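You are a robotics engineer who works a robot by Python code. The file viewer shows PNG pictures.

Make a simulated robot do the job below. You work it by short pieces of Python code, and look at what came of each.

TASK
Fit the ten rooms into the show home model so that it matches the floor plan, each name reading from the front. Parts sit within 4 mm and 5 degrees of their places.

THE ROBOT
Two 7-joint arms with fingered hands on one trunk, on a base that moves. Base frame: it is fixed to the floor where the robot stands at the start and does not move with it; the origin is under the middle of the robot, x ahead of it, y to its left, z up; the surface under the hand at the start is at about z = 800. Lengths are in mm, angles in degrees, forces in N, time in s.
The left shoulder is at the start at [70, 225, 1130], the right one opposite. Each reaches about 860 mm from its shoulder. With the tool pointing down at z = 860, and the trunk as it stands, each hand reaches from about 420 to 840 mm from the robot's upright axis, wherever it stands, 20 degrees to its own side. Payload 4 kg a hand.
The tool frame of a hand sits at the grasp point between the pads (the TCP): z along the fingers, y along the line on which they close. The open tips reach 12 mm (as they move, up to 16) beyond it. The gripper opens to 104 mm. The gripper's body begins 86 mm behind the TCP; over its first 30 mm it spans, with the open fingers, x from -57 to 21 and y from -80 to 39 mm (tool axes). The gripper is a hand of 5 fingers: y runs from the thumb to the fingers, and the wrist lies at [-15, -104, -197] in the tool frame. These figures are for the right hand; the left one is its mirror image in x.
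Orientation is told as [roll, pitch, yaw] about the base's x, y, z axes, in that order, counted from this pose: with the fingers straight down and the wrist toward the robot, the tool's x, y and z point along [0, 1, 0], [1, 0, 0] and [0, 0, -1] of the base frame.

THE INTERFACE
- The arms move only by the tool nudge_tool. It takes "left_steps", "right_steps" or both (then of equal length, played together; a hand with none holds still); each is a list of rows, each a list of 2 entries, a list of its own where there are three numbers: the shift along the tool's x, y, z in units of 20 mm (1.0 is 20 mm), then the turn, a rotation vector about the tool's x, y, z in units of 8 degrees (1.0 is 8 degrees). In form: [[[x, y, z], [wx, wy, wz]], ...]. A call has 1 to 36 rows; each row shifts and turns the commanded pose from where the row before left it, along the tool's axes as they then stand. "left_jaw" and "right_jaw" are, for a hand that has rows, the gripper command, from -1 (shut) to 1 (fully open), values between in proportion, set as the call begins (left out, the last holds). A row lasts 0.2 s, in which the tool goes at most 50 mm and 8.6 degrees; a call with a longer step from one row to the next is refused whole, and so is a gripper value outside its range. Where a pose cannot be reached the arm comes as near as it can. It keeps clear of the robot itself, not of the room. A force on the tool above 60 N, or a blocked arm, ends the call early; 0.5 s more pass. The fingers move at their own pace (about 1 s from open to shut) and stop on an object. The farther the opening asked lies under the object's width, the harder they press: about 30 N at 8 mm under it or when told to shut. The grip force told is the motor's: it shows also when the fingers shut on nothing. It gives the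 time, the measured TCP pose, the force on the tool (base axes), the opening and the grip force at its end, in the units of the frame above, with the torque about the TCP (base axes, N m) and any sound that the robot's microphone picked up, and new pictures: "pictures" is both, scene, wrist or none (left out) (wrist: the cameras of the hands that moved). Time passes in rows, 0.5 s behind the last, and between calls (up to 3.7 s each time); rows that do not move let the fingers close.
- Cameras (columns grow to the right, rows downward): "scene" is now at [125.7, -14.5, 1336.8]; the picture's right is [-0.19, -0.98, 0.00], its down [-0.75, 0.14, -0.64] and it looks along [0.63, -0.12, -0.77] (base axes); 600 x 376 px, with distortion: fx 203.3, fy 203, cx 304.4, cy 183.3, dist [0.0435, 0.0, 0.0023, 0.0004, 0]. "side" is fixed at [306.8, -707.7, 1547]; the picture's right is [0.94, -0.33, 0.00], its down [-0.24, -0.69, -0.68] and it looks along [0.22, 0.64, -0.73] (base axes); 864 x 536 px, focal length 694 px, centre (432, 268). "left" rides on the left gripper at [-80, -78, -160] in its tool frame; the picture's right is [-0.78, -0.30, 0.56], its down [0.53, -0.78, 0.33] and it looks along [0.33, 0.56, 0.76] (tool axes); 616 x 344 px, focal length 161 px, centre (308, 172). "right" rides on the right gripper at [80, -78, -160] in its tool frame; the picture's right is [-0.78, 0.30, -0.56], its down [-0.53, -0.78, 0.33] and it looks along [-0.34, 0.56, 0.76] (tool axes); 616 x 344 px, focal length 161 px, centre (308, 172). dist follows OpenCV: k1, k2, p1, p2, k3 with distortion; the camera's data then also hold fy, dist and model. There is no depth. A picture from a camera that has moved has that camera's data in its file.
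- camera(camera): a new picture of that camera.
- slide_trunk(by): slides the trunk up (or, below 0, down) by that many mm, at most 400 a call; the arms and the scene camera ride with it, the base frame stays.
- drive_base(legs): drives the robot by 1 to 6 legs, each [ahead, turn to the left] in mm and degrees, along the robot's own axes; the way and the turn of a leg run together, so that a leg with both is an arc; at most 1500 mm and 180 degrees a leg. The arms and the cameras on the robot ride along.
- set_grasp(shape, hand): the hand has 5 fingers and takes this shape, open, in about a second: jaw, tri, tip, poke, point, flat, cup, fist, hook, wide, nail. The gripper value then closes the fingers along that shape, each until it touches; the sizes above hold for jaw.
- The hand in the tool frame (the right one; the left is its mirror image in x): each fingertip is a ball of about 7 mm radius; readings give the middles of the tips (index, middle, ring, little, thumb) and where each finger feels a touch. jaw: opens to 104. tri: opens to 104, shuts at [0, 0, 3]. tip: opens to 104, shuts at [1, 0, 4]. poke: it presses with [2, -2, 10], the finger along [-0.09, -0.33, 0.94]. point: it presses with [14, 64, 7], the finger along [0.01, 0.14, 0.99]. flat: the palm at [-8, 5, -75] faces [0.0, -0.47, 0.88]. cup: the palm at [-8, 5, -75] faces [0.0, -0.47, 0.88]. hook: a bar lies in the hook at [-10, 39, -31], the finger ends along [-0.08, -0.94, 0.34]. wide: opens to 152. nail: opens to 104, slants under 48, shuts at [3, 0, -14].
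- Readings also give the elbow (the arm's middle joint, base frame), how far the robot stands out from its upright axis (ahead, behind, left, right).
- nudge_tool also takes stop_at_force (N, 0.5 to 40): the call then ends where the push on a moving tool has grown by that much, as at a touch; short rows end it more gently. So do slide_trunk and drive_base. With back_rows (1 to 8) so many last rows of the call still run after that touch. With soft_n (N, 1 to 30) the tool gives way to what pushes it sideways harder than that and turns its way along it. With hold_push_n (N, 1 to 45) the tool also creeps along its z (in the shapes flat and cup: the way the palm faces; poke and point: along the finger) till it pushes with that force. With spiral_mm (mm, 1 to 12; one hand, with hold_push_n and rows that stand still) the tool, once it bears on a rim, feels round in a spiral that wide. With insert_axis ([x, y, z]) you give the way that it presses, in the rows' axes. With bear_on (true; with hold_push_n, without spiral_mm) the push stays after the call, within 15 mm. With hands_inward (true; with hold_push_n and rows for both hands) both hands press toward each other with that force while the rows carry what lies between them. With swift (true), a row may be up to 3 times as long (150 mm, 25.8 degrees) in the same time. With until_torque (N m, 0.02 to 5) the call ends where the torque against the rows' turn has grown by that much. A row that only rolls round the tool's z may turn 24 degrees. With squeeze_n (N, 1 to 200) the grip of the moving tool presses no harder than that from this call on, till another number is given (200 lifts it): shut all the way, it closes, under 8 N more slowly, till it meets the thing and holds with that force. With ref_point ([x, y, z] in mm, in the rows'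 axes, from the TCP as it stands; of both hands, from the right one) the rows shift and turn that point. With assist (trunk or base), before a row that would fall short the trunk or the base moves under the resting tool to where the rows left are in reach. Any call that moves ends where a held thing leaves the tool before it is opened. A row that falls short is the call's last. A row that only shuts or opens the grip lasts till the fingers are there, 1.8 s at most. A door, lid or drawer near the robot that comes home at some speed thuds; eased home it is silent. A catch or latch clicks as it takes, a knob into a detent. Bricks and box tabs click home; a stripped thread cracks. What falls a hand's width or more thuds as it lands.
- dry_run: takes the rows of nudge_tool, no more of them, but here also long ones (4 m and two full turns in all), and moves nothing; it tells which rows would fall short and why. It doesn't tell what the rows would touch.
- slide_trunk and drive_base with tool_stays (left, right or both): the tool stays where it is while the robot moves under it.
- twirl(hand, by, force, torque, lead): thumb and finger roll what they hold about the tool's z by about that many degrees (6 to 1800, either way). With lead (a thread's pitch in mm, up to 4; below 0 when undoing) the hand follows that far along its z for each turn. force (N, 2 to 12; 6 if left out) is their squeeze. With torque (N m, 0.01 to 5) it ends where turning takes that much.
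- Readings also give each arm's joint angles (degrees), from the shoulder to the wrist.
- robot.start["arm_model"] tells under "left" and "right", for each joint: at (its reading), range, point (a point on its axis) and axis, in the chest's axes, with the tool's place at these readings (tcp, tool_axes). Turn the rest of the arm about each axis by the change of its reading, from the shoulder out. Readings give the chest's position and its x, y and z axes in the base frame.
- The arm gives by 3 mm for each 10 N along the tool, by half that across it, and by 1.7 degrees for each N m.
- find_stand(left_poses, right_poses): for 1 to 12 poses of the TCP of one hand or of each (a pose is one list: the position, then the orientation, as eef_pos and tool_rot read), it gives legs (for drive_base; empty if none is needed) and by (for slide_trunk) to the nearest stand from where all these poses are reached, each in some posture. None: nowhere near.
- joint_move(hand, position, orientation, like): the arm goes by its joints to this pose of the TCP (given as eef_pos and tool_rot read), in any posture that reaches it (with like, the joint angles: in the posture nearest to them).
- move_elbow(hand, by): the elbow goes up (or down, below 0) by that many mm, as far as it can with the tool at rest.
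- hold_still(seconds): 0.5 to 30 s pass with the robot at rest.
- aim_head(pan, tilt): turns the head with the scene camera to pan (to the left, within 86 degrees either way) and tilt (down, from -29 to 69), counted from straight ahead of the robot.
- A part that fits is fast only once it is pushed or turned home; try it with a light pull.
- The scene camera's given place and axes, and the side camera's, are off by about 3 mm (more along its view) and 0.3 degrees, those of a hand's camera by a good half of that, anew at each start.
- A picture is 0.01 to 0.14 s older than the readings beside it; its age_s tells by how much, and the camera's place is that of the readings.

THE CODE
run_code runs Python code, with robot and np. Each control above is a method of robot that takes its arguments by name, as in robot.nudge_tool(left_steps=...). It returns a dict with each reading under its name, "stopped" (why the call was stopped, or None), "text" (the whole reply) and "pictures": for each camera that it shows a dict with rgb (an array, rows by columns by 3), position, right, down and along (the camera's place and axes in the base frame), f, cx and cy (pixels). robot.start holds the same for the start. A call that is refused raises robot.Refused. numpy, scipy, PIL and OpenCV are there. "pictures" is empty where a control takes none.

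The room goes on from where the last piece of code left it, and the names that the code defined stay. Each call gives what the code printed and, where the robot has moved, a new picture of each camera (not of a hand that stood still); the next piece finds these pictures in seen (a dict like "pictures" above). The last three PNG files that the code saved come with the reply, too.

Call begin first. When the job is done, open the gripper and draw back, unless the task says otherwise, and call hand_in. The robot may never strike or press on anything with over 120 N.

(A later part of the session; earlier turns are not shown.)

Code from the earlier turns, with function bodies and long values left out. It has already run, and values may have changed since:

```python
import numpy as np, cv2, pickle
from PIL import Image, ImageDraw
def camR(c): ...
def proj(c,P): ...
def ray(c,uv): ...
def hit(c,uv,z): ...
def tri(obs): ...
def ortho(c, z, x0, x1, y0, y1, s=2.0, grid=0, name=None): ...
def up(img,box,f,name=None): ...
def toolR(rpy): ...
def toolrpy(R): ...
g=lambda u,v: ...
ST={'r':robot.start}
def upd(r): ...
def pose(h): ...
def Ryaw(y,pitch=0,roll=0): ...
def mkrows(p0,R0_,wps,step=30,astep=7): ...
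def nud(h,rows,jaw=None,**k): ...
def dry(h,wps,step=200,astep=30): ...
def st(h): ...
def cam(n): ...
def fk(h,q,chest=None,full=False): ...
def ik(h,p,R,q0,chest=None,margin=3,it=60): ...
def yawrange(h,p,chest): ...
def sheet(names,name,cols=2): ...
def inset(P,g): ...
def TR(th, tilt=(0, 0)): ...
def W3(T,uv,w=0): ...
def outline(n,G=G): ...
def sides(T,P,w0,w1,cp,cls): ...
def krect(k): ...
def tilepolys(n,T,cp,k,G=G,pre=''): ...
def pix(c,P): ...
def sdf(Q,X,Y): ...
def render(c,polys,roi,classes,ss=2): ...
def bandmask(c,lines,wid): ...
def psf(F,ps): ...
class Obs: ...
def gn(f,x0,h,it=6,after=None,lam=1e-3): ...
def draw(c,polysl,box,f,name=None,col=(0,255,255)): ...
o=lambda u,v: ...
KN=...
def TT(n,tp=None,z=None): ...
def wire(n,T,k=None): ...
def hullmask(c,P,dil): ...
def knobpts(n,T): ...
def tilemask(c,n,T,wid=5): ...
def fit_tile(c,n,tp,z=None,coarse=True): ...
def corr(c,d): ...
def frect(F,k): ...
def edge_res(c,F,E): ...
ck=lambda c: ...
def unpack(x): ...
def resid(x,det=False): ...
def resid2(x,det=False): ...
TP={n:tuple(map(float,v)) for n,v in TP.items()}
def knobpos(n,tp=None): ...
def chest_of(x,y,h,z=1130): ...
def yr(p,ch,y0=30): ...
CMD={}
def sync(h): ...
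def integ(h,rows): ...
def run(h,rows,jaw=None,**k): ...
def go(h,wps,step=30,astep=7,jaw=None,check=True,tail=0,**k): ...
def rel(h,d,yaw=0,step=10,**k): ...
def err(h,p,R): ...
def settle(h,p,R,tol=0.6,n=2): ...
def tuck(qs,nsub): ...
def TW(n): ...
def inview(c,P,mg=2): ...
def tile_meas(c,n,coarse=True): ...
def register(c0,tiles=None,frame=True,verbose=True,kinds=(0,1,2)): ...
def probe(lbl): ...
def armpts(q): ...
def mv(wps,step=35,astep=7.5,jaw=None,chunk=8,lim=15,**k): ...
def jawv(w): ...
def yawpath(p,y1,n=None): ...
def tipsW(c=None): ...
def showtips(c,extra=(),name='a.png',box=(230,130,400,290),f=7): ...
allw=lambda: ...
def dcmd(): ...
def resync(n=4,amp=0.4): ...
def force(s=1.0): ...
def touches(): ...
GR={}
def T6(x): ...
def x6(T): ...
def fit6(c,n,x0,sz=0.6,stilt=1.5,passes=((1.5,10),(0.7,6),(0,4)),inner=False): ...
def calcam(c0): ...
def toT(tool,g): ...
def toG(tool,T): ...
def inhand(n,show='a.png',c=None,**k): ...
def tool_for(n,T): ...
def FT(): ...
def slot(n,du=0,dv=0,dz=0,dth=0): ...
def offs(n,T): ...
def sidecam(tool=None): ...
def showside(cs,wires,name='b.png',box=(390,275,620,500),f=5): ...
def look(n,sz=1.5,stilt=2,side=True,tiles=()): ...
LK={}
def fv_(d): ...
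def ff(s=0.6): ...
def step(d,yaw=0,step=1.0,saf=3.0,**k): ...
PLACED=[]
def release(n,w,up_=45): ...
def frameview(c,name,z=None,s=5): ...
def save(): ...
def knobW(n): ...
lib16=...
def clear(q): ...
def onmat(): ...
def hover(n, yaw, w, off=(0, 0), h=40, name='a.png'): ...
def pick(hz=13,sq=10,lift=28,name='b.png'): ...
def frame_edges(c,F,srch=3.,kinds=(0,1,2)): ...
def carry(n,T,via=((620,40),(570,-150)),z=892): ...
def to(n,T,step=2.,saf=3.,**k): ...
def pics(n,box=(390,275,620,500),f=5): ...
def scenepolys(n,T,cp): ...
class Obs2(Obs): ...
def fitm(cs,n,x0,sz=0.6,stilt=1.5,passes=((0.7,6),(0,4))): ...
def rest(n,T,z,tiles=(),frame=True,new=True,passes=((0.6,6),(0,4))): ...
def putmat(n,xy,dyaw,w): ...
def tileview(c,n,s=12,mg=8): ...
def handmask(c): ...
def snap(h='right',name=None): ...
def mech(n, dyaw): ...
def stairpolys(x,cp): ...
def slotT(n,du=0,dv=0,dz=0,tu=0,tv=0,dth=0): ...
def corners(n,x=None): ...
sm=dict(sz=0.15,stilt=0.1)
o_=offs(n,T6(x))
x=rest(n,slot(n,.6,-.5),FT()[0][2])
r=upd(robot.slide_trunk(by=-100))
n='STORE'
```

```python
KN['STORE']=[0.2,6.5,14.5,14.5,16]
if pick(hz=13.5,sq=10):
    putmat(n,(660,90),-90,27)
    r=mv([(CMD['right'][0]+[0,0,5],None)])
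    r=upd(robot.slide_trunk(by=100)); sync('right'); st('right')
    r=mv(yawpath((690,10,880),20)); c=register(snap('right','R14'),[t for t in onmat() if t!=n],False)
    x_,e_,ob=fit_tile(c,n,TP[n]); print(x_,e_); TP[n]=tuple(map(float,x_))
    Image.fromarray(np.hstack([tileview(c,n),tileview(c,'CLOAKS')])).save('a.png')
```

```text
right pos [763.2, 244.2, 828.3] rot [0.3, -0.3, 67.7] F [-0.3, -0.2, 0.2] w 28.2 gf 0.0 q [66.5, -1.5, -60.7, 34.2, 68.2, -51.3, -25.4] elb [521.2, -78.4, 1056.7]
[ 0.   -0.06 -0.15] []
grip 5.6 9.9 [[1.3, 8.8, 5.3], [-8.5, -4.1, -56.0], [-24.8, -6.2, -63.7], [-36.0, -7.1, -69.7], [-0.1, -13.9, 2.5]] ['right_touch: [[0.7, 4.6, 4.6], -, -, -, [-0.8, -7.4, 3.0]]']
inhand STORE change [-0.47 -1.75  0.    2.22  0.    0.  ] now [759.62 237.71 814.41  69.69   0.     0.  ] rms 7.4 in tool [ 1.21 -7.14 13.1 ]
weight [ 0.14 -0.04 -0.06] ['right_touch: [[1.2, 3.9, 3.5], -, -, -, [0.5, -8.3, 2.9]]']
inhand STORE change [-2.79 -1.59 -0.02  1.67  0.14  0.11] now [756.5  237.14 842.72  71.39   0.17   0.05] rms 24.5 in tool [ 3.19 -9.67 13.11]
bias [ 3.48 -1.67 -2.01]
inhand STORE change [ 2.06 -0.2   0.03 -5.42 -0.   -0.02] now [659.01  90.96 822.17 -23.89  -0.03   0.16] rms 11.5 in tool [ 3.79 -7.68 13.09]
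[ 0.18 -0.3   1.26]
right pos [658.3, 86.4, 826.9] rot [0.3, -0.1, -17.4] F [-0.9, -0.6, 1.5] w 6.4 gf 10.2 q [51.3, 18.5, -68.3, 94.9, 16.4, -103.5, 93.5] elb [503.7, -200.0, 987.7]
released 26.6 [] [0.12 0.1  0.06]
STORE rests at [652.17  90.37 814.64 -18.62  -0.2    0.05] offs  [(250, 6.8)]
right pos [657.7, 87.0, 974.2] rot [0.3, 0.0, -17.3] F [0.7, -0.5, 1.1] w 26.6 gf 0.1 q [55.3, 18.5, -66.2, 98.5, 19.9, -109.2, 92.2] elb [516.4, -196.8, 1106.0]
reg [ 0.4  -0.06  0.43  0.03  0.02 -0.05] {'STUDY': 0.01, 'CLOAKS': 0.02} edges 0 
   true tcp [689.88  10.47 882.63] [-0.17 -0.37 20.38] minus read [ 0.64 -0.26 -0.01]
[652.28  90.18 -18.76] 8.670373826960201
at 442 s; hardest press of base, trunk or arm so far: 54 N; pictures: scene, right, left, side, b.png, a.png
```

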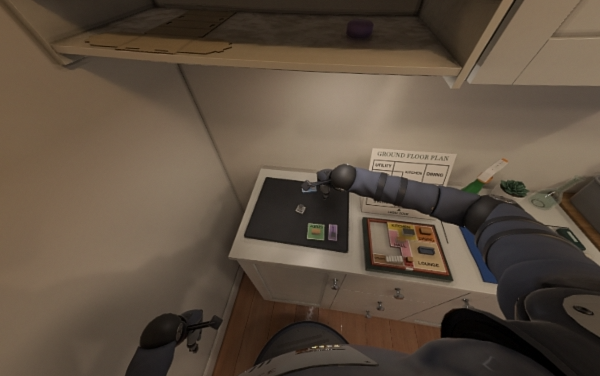

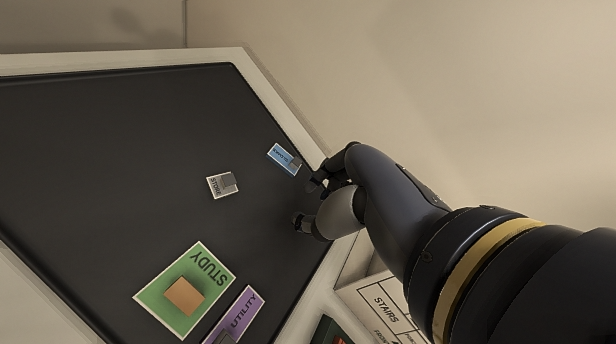

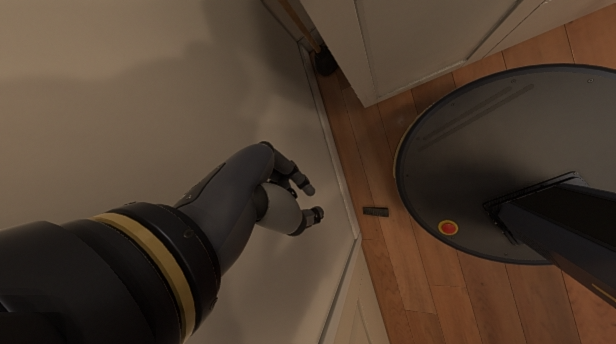

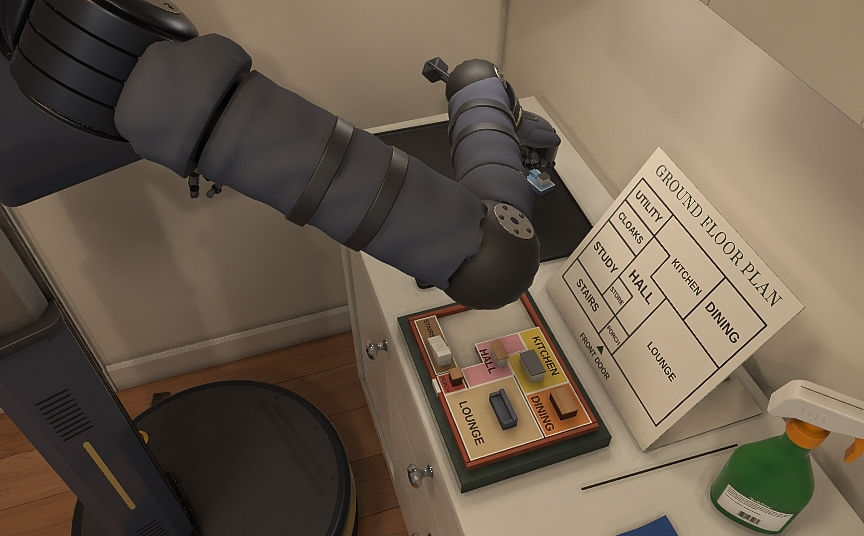

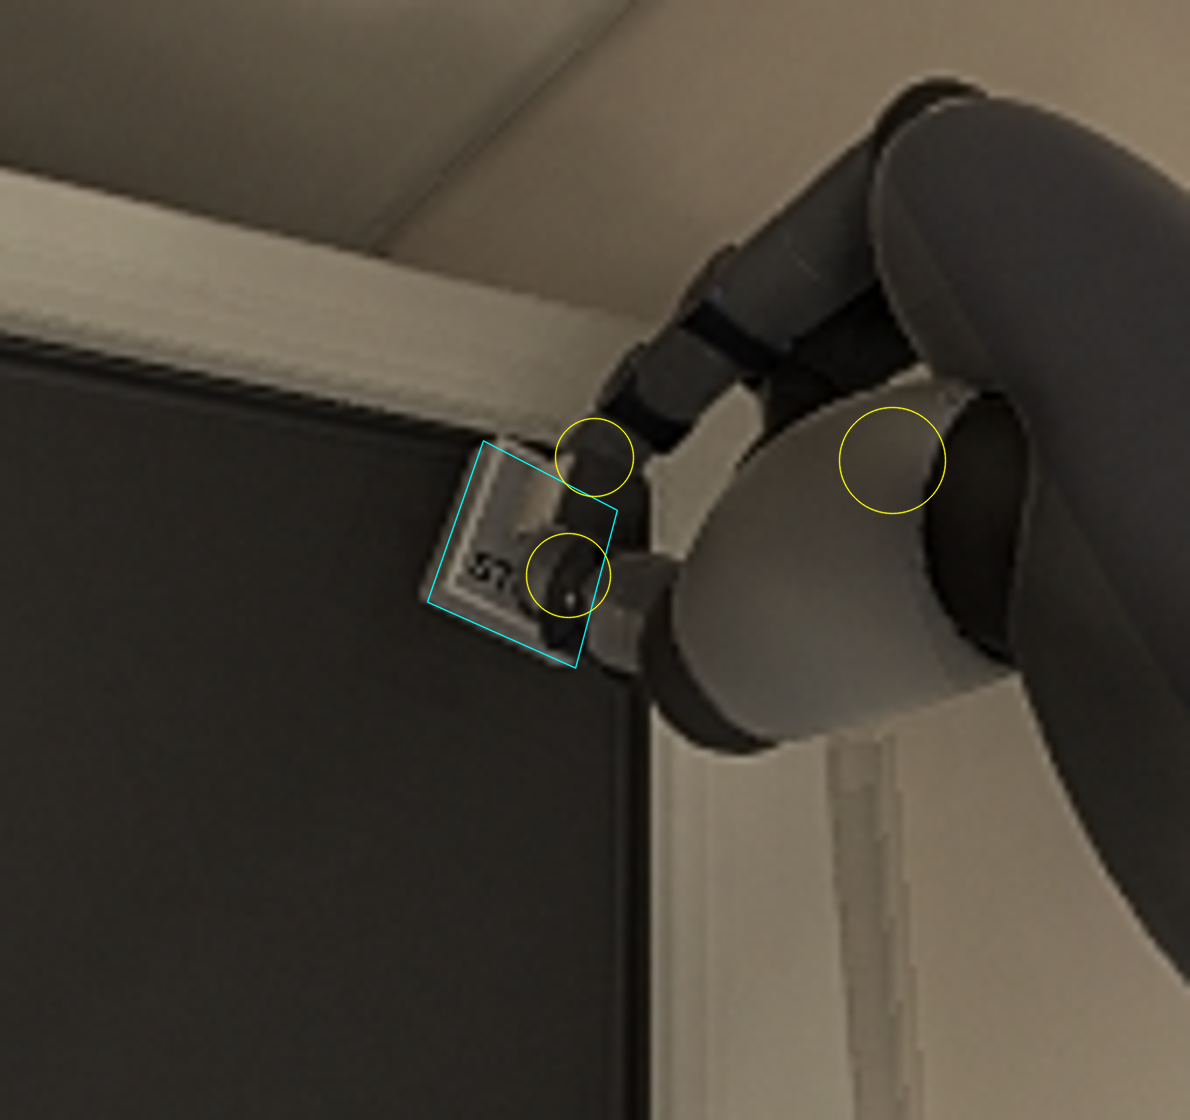

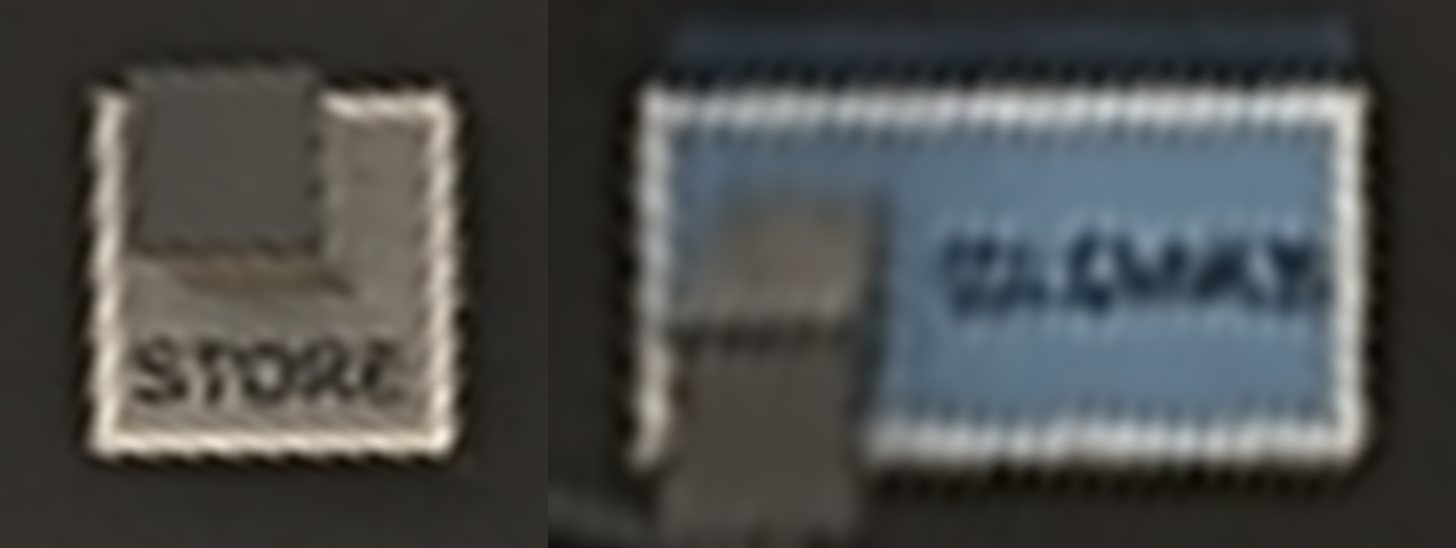

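```python
exec(lib16.replace("inhand(n,name,sz=0.3,stilt=.5)","inhand(n,name,sz=0.1,stilt=.2,passes=((0,4),))").replace("PK={}",""))
for p in [(520,-205,848),(520,-240,848)]: print(dry('right',yawpath((p[0],p[1],890),89)+[(p,None)])['text'][:22])
d=hover(n,TP[n][2]+90,31,off=(0,1),name='c.png')
if np.abs(d[:2]).max()<1.8: pick(hz=13.5,sq=10)
print(mech(n,0), GR[n][0]+GR[n][1]@np.r_[KN[n][:2],0])
```

```text
every row is in reach

every row is in reach

bias [ 0.91 -0.98  2.09]
reg [-0.02  0.19 -0.09 -0.01 -0.01 -0.02] {'STUDY': 0.0} edges 0 
   true tcp [658.36  89.21 851.57] [-0.16  0.16 71.38] minus read [-0.03 -0.25 -0.02]
STORE moved by [-0.23 -0.24  0.23] rms 8.9 244
right pos [658.1, 89.3, 851.9] rot [-0.2, -0.1, 71.4] F [-0.3, -1.5, 0.3] w 29.0 gf 0.0 q [57.4, 34.7, -82.7, 85.2, 66.1, -39.5, -3.5] elb [513.9, -287.7, 1131.0]
right pos [657.7, 89.4, 825.6] rot [-0.2, -0.1, 71.4] F [-0.4, 0.5, -0.1] w 29.0 gf 0.1 q [56.0, 33.3, -84.4, 81.6, 66.3, -36.2, -5.2] elb [512.3, -279.4, 1125.3]
[-0.02 -0.04  0.08] []
grip 9.1 10.0 [[1.5, 9.1, 4.2], [-9.3, -2.6, -56.7], [-24.7, -6.1, -64.9], [-35.7, -6.4, -69.5], [-0.1, -11.0, 2.2]] ['right_touch: [[0.2, 7.5, 4.0], -, -, -, [0.0, -7.4, 2.8]]']
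inhand STORE change [ 0.45  0.97 -0.01  3.35 -0.04  0.01] now [652.73  91.15 814.4  -15.41  -0.04   0.01] rms 10.4 in tool [ 5.83  0.33 12.2 ]
weight [-0.17 -0.11 -0.06] ['right_touch: [[1.3, 8.0, 3.9], -, -, -, [0.2, -7.0, 3.4]]']
inhand STORE change [-0.   -0.04 -0.03 -0.01 -0.07  0.01] now [652.67  91.91 841.45 -15.34   0.     0.04] rms 15.1 in tool [ 5.82  0.29 12.23]
[ 0.7  -0.95  3.2 ] [-0.68  0.46 12.25]
at 453 s; hardest press of base, trunk or arm so far: 54 N; pictures: scene, right, side, c.png, b.png
```

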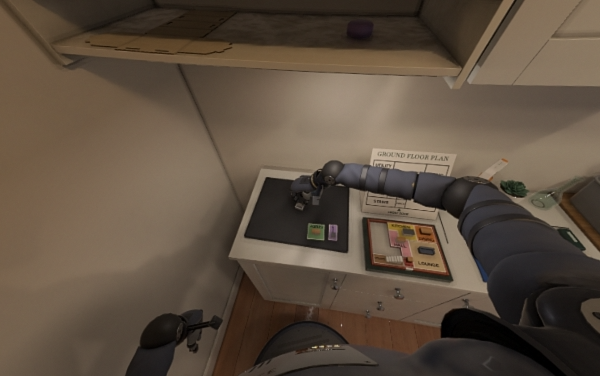

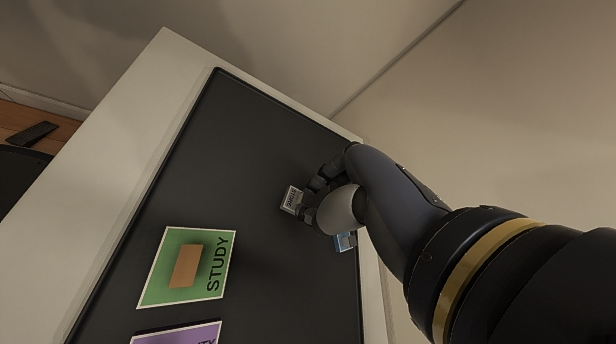

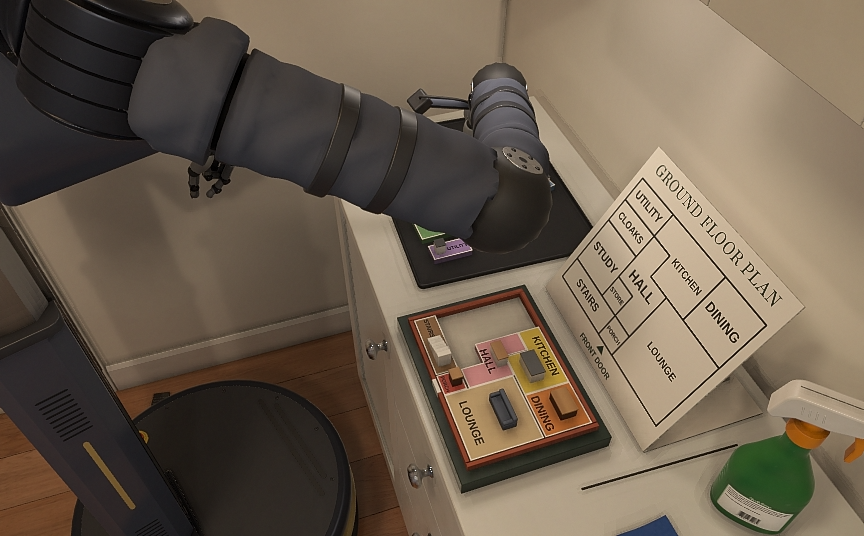

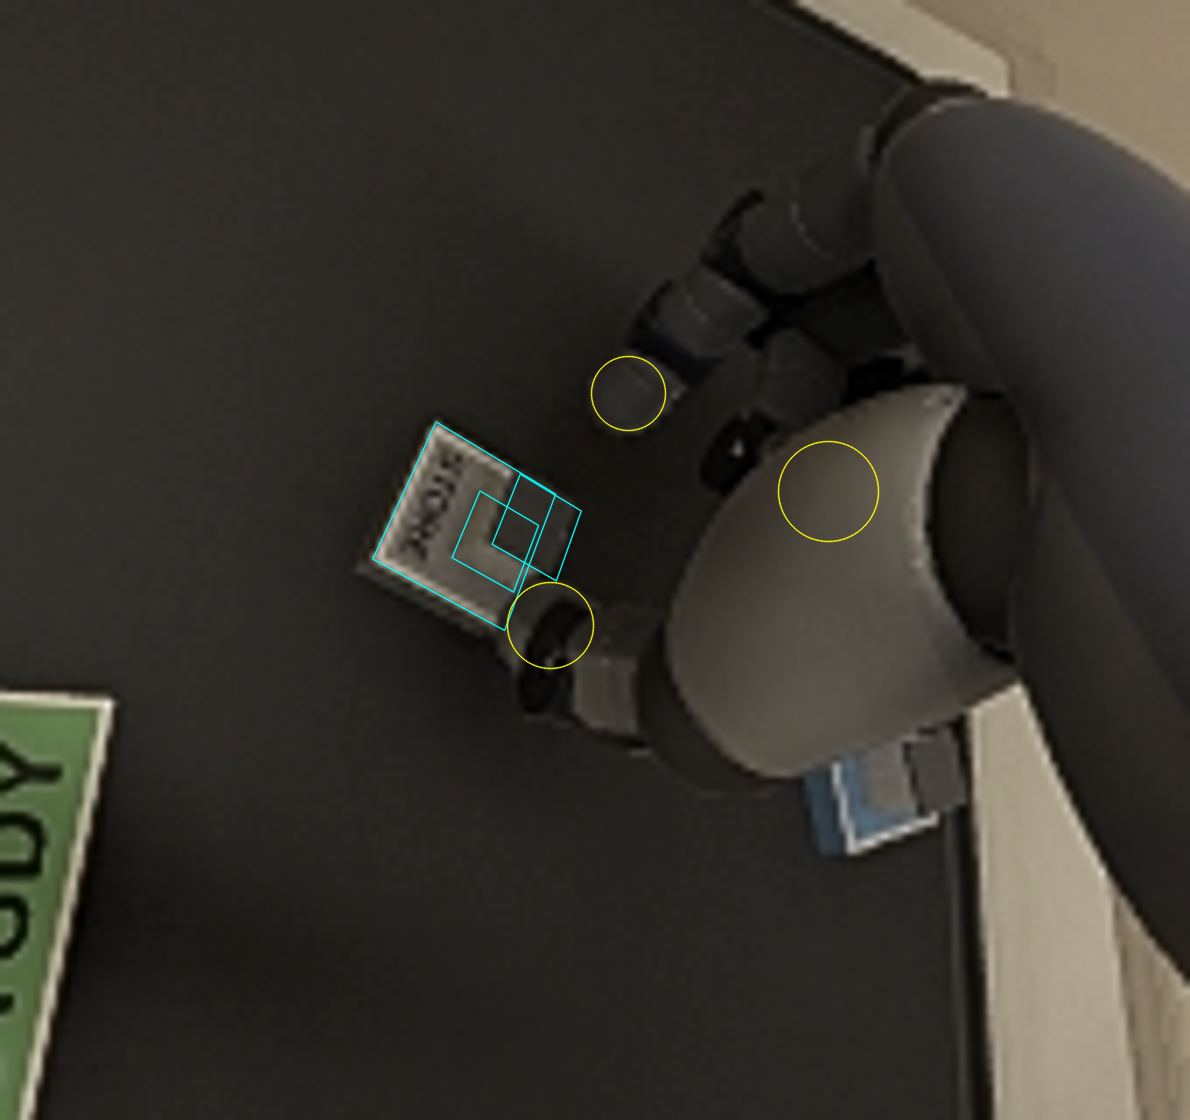

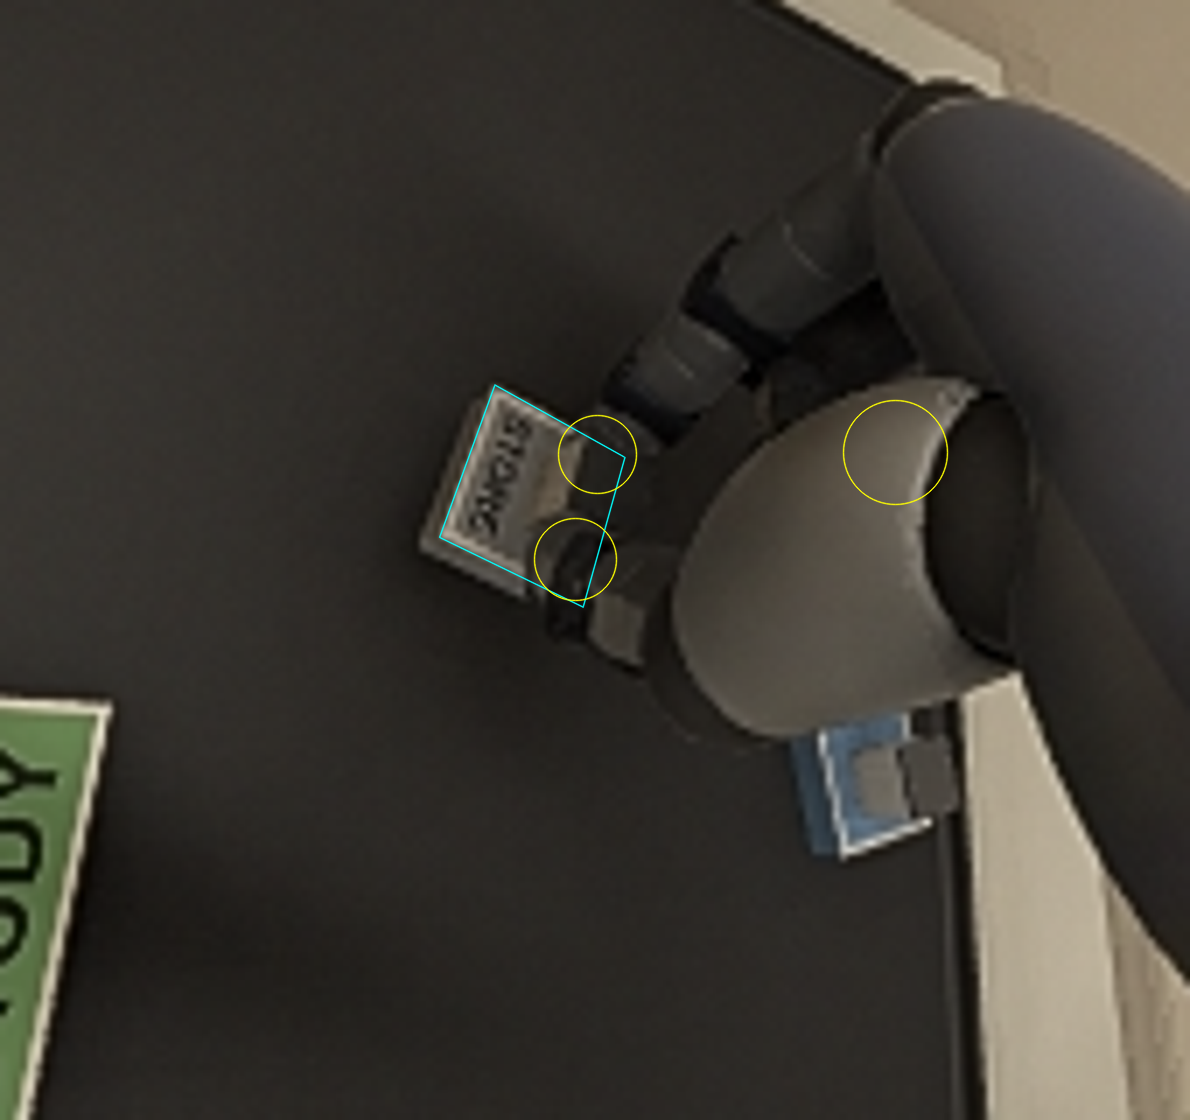

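```python
mv.__defaults__=(35,7.5,None,3,20)
sm=dict(sz=0.15,stilt=0.2)
carry(n,slot(n,-40,8,32),via=((600,-20),(550,-130))); print(clear(ST['r']['right_joint angles'])); look(n,**sm)
to(n,slot(n,-40,8,11),step=4); look(n,**sm)
r,f=to(n,slot(n,-40,8,1.5)); look(n,**sm); pics(n)
```

```text
bias [-0.85  0.54 -3.09]
right pos [528.7, -198.7, 876.0] rot [0.0, 0.1, 85.9] F [-0.5, 0.4, -0.8] w 9.1 gf 9.8 q [45.6, 85.1, -84.4, 114.4, 107.5, -30.9, -62.6] elb [368.4, -494.4, 1245.2]
(107, 'cupb')
STORE offs [-41.42   6.93  29.05  -1.06  -0.1   -0.17] [(215, 16.5)] slip [ 0.11 -0.22  0.02] true-cmd [-0.05  1.14  0.14]
  F(u,v,w) [-0.11 -0.24  0.  ] w 9.1
STORE offs [-41.18   8.34  13.22   0.15  -0.2   -0.15] [(216, 16.7)] slip [-0.13  0.22  0.08] true-cmd [0.27 0.99 2.27]
  F(u,v,w) [ 0.01 -0.21  0.2 ] w 9.1
STORE offs [-41.48   8.85   3.86   0.28  -0.27   0.44] [(228, 11.8)] slip [-0.09  0.18  0.03] true-cmd [0.84 1.21 2.36]
at 463 s; hardest press of base, trunk or arm so far: 54 N; pictures: scene, right, side, b.png, a.png
```

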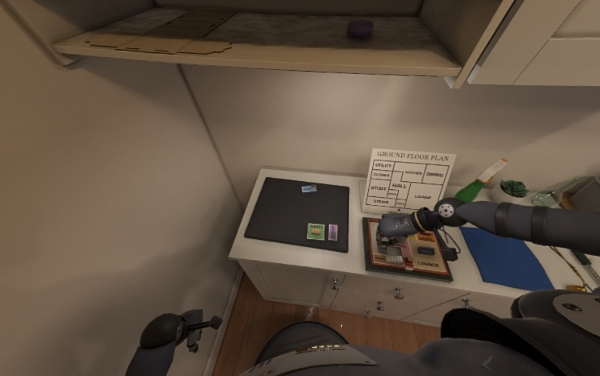

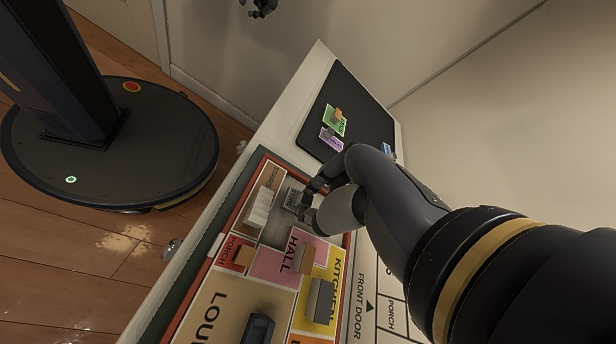

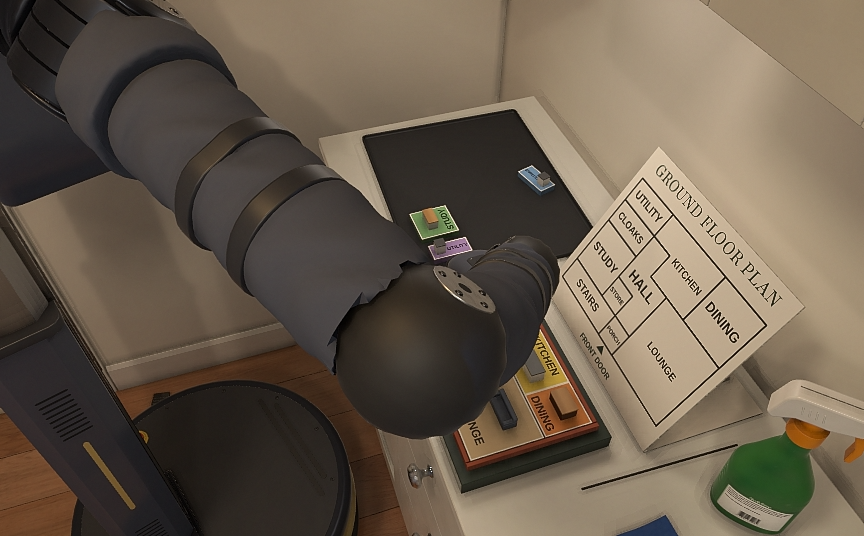

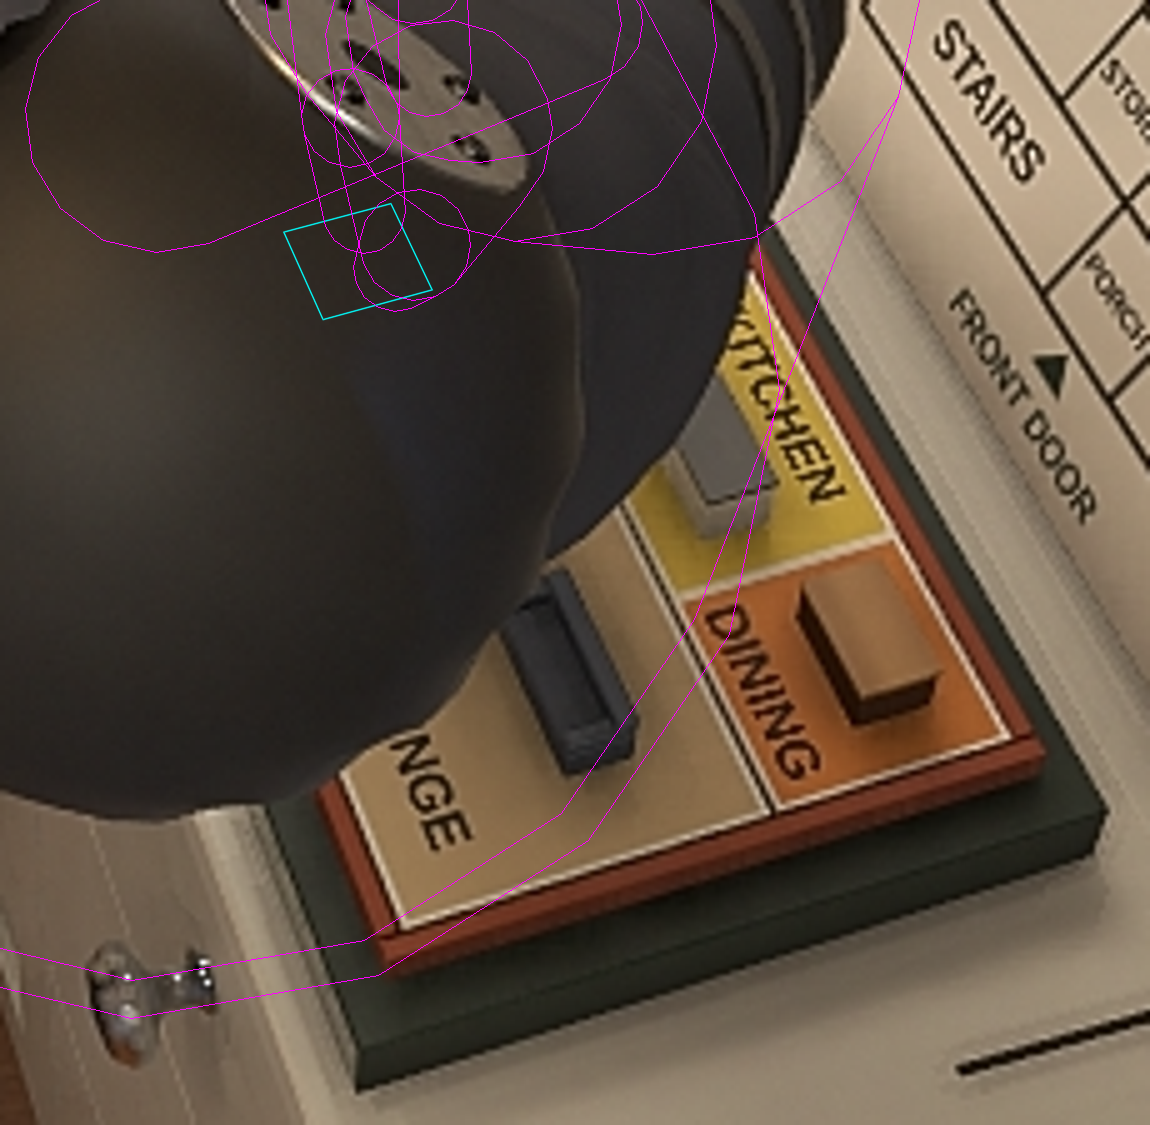

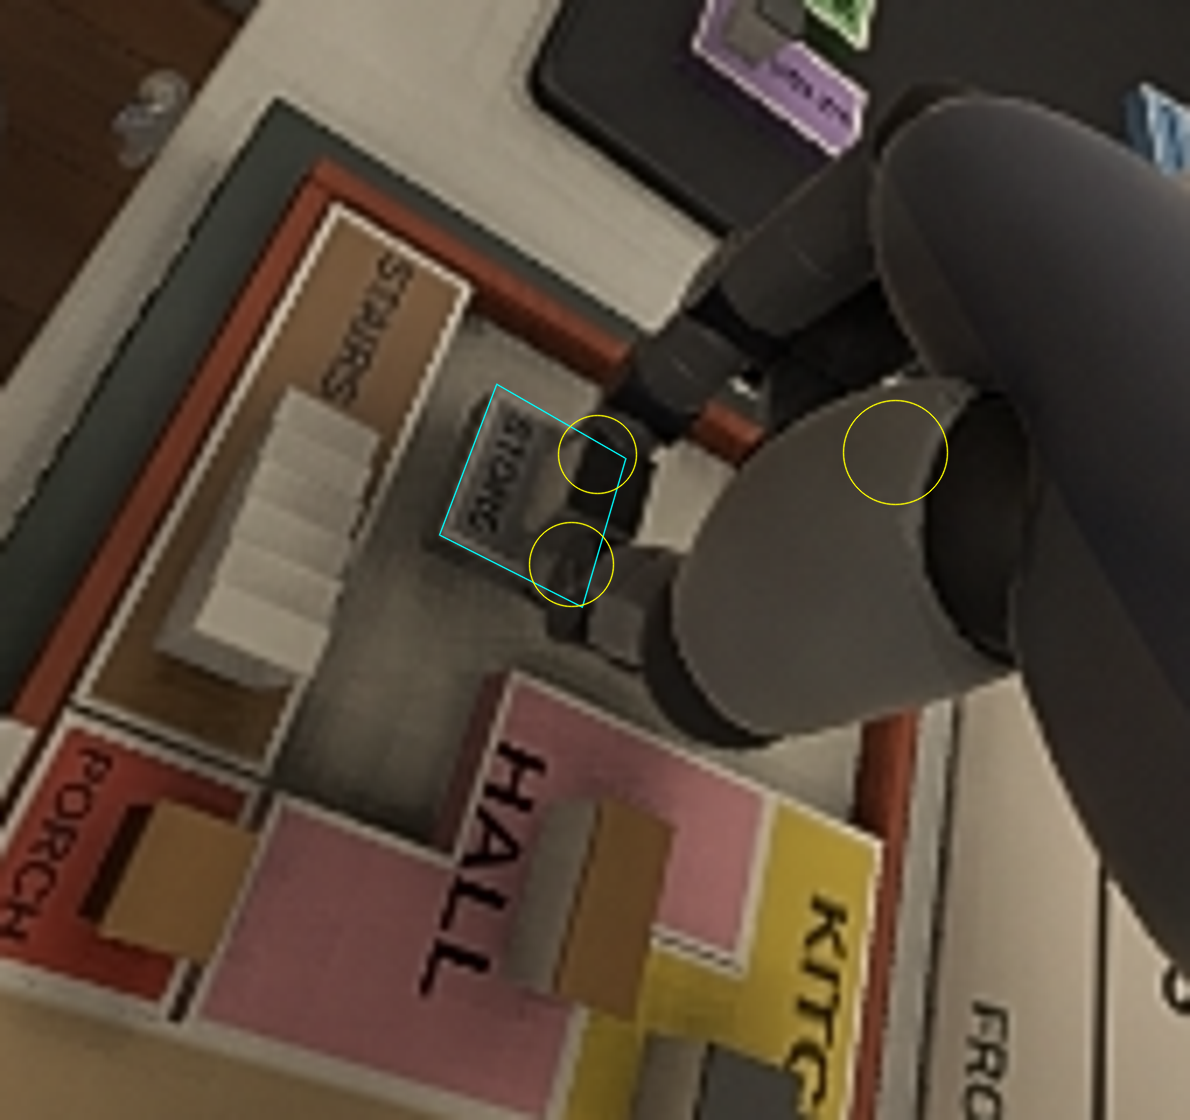

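```python
def unbias(k=0.7):
    d=LK['c']['true'][0]-CMD['right'][0]; CMD['right']=(CMD['right'][0]+k*d,CMD['right'][1])
unbias()
to(n,slot(n,-36,-2.2,2.0),step=2,saf=4); look(n,**sm)
r,f=step((13,0,0),step=2,saf=4); x=look(n,**sm)
if not r['stopped']:
    o_=offs(n,T6(x)); r,f=step((-o_[0]-2,0.7,0),step=3,saf=4); x=look(n,**sm)
    o_=offs(n,T6(x)); r,f=step((-o_[0]+3.0,0,-0.7),step=1,saf=4); x=look(n,**sm)
pics(n); st('right'); print(touches())
```

```text
F(u,v,w) [-0.48  1.26  0.16] w 9.8
STORE offs [-35.8   -0.4    1.64   5.42  -0.02   0.42] [(109, 18.8)] slip [-1.08  0.45  0.03] true-cmd [ 0.7  -0.7  -0.34]
  step (13, 0, 0) F(u,v,w) [-0.18  0.99 -0.37] w 9.7
STORE offs [-23.08  -1.67   1.69   7.21  -0.08   0.37] [(95, 18.8)] slip [ 0.67 -0.27  0.01] true-cmd [ 0.13 -0.15 -0.28]
  step (np.float64(21.076294719313527), 0.7, 0) F(u,v,w) [-0.07 -0.05 -0.07] w 9.7
STORE offs [-1.   -1.21  1.22  0.73 -0.1   0.42] [(162, 12.5)] slip [ 0.54 -0.05  0.02] true-cmd [ 0.43 -1.15 -0.74]
  step (np.float64(3.9977430397889604), 0, -0.7) F(u,v,w) [-1.36 -0.09  0.27] w 9.8
STORE offs [ 1.8  -1.8   0.68  2.32 -0.01  0.43] [(144, 11.7)] slip [-0.1   0.09  0.05] true-cmd [-0.26 -0.03 -0.52]
right pos [518.9, -243.2, 848.4] rot [-0.1, -0.4, 87.0] F [0.7, 1.5, 0.4] w 9.8 gf 9.7 q [39.1, 87.0, -84.1, 108.3, 123.2, -29.7, -84.1] elb [353.9, -501.0, 1253.8]
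['right_touch: [[1.2, 7.9, 4.1], -, -, -, [1.2, -5.6, 1.8]]']
at 473 s; hardest press of base, trunk or arm so far: 54 N; pictures: scene, right, side, b.png, a.png
```

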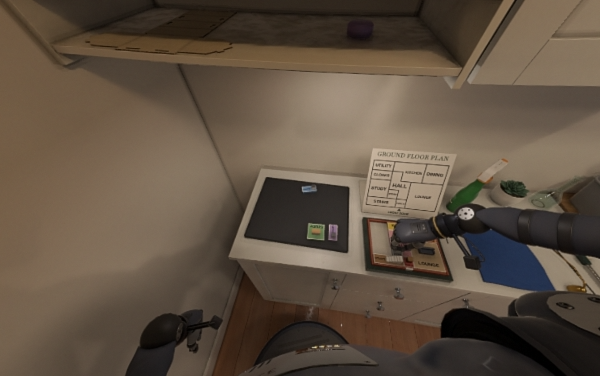

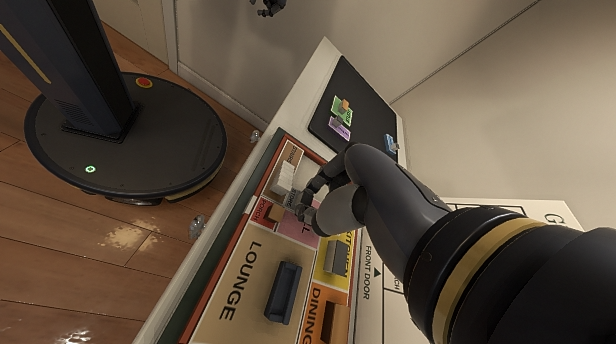

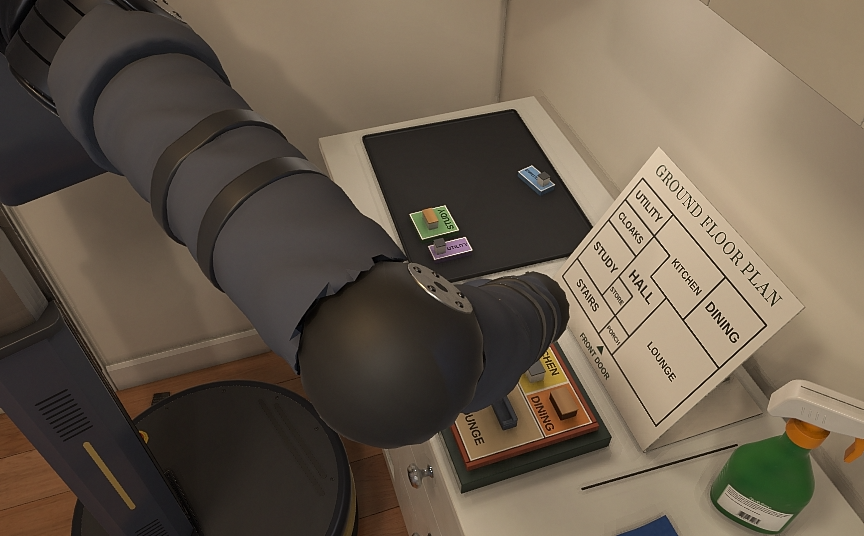

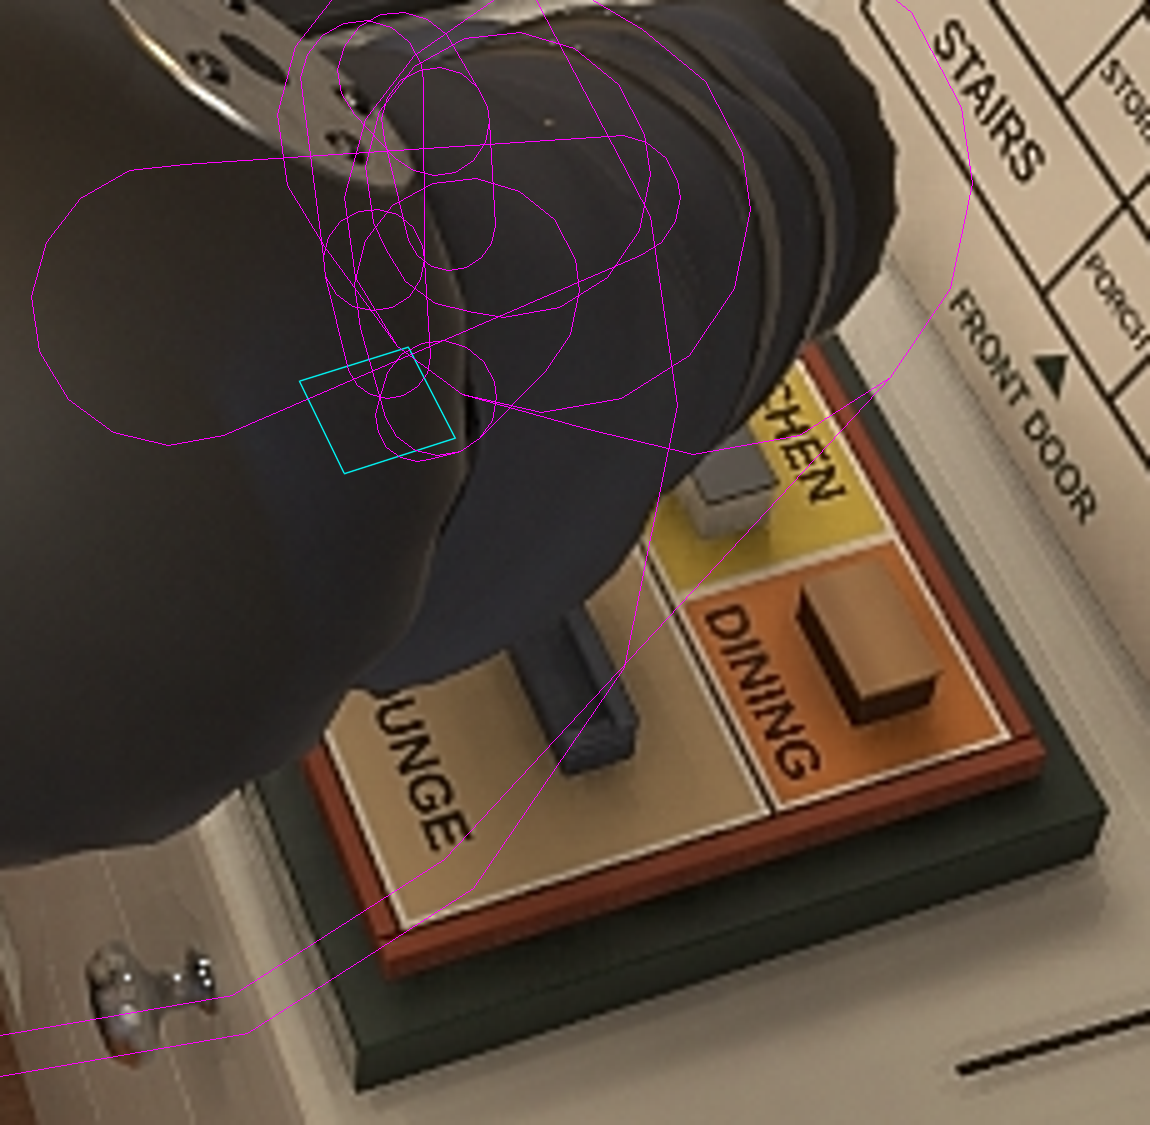

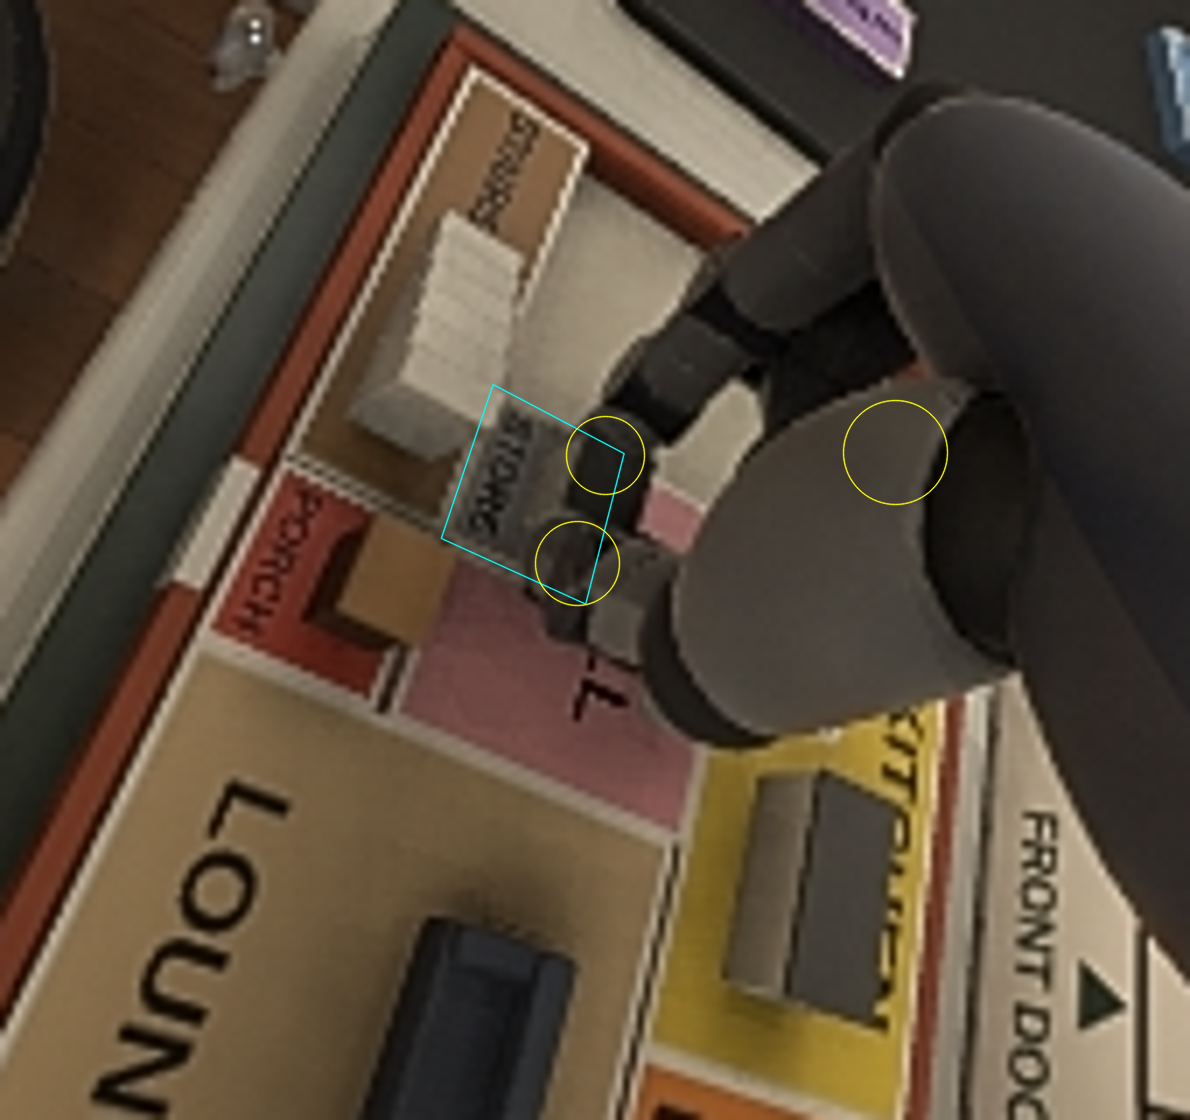

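```python
step((0,1.0,0),step=0.8,saf=3)
T=release(n,23,up_=50); PLACED.append(n)
r=mv(yawpath((565,-290,900),5))
x=rest(n,slot(n,1.8,0),FT()[0][2]); frameview(LK['c'],'b.png'); save()
r=mv([((570,-150,905),Ryaw(30)),((575,0,900),Ryaw(90))])
upd(robot.set_grasp(shape='tri',hand='right'))
n='STUDY'; hover(n,TP[n][2],33,off=(0,1.5))
```

```text
step (0, 1.0, 0) F(u,v,w) [-1.12 -0.49  0.24] w 9.8
released 24.4 [] [ 0.06 -0.01  0.46]
STORE rests at [ 515.42 -240.25  834.52   -0.59    0.24    0.9 ] offs [ 1.74  0.37  0.05  0.26 -0.91  0.22] [(395, 10.7), (101, 14.7)]
Traceback (most recent call last):
  File "code72", line 6, in <module>
    r=mv([((570,-150,905),Ryaw(30)),((575,0,900),Ryaw(90))])
RuntimeError: clearance (15, 'cupb')
at 486 s; hardest press of base, trunk or arm so far: 54 N; pictures: scene, right, side, b.png
```

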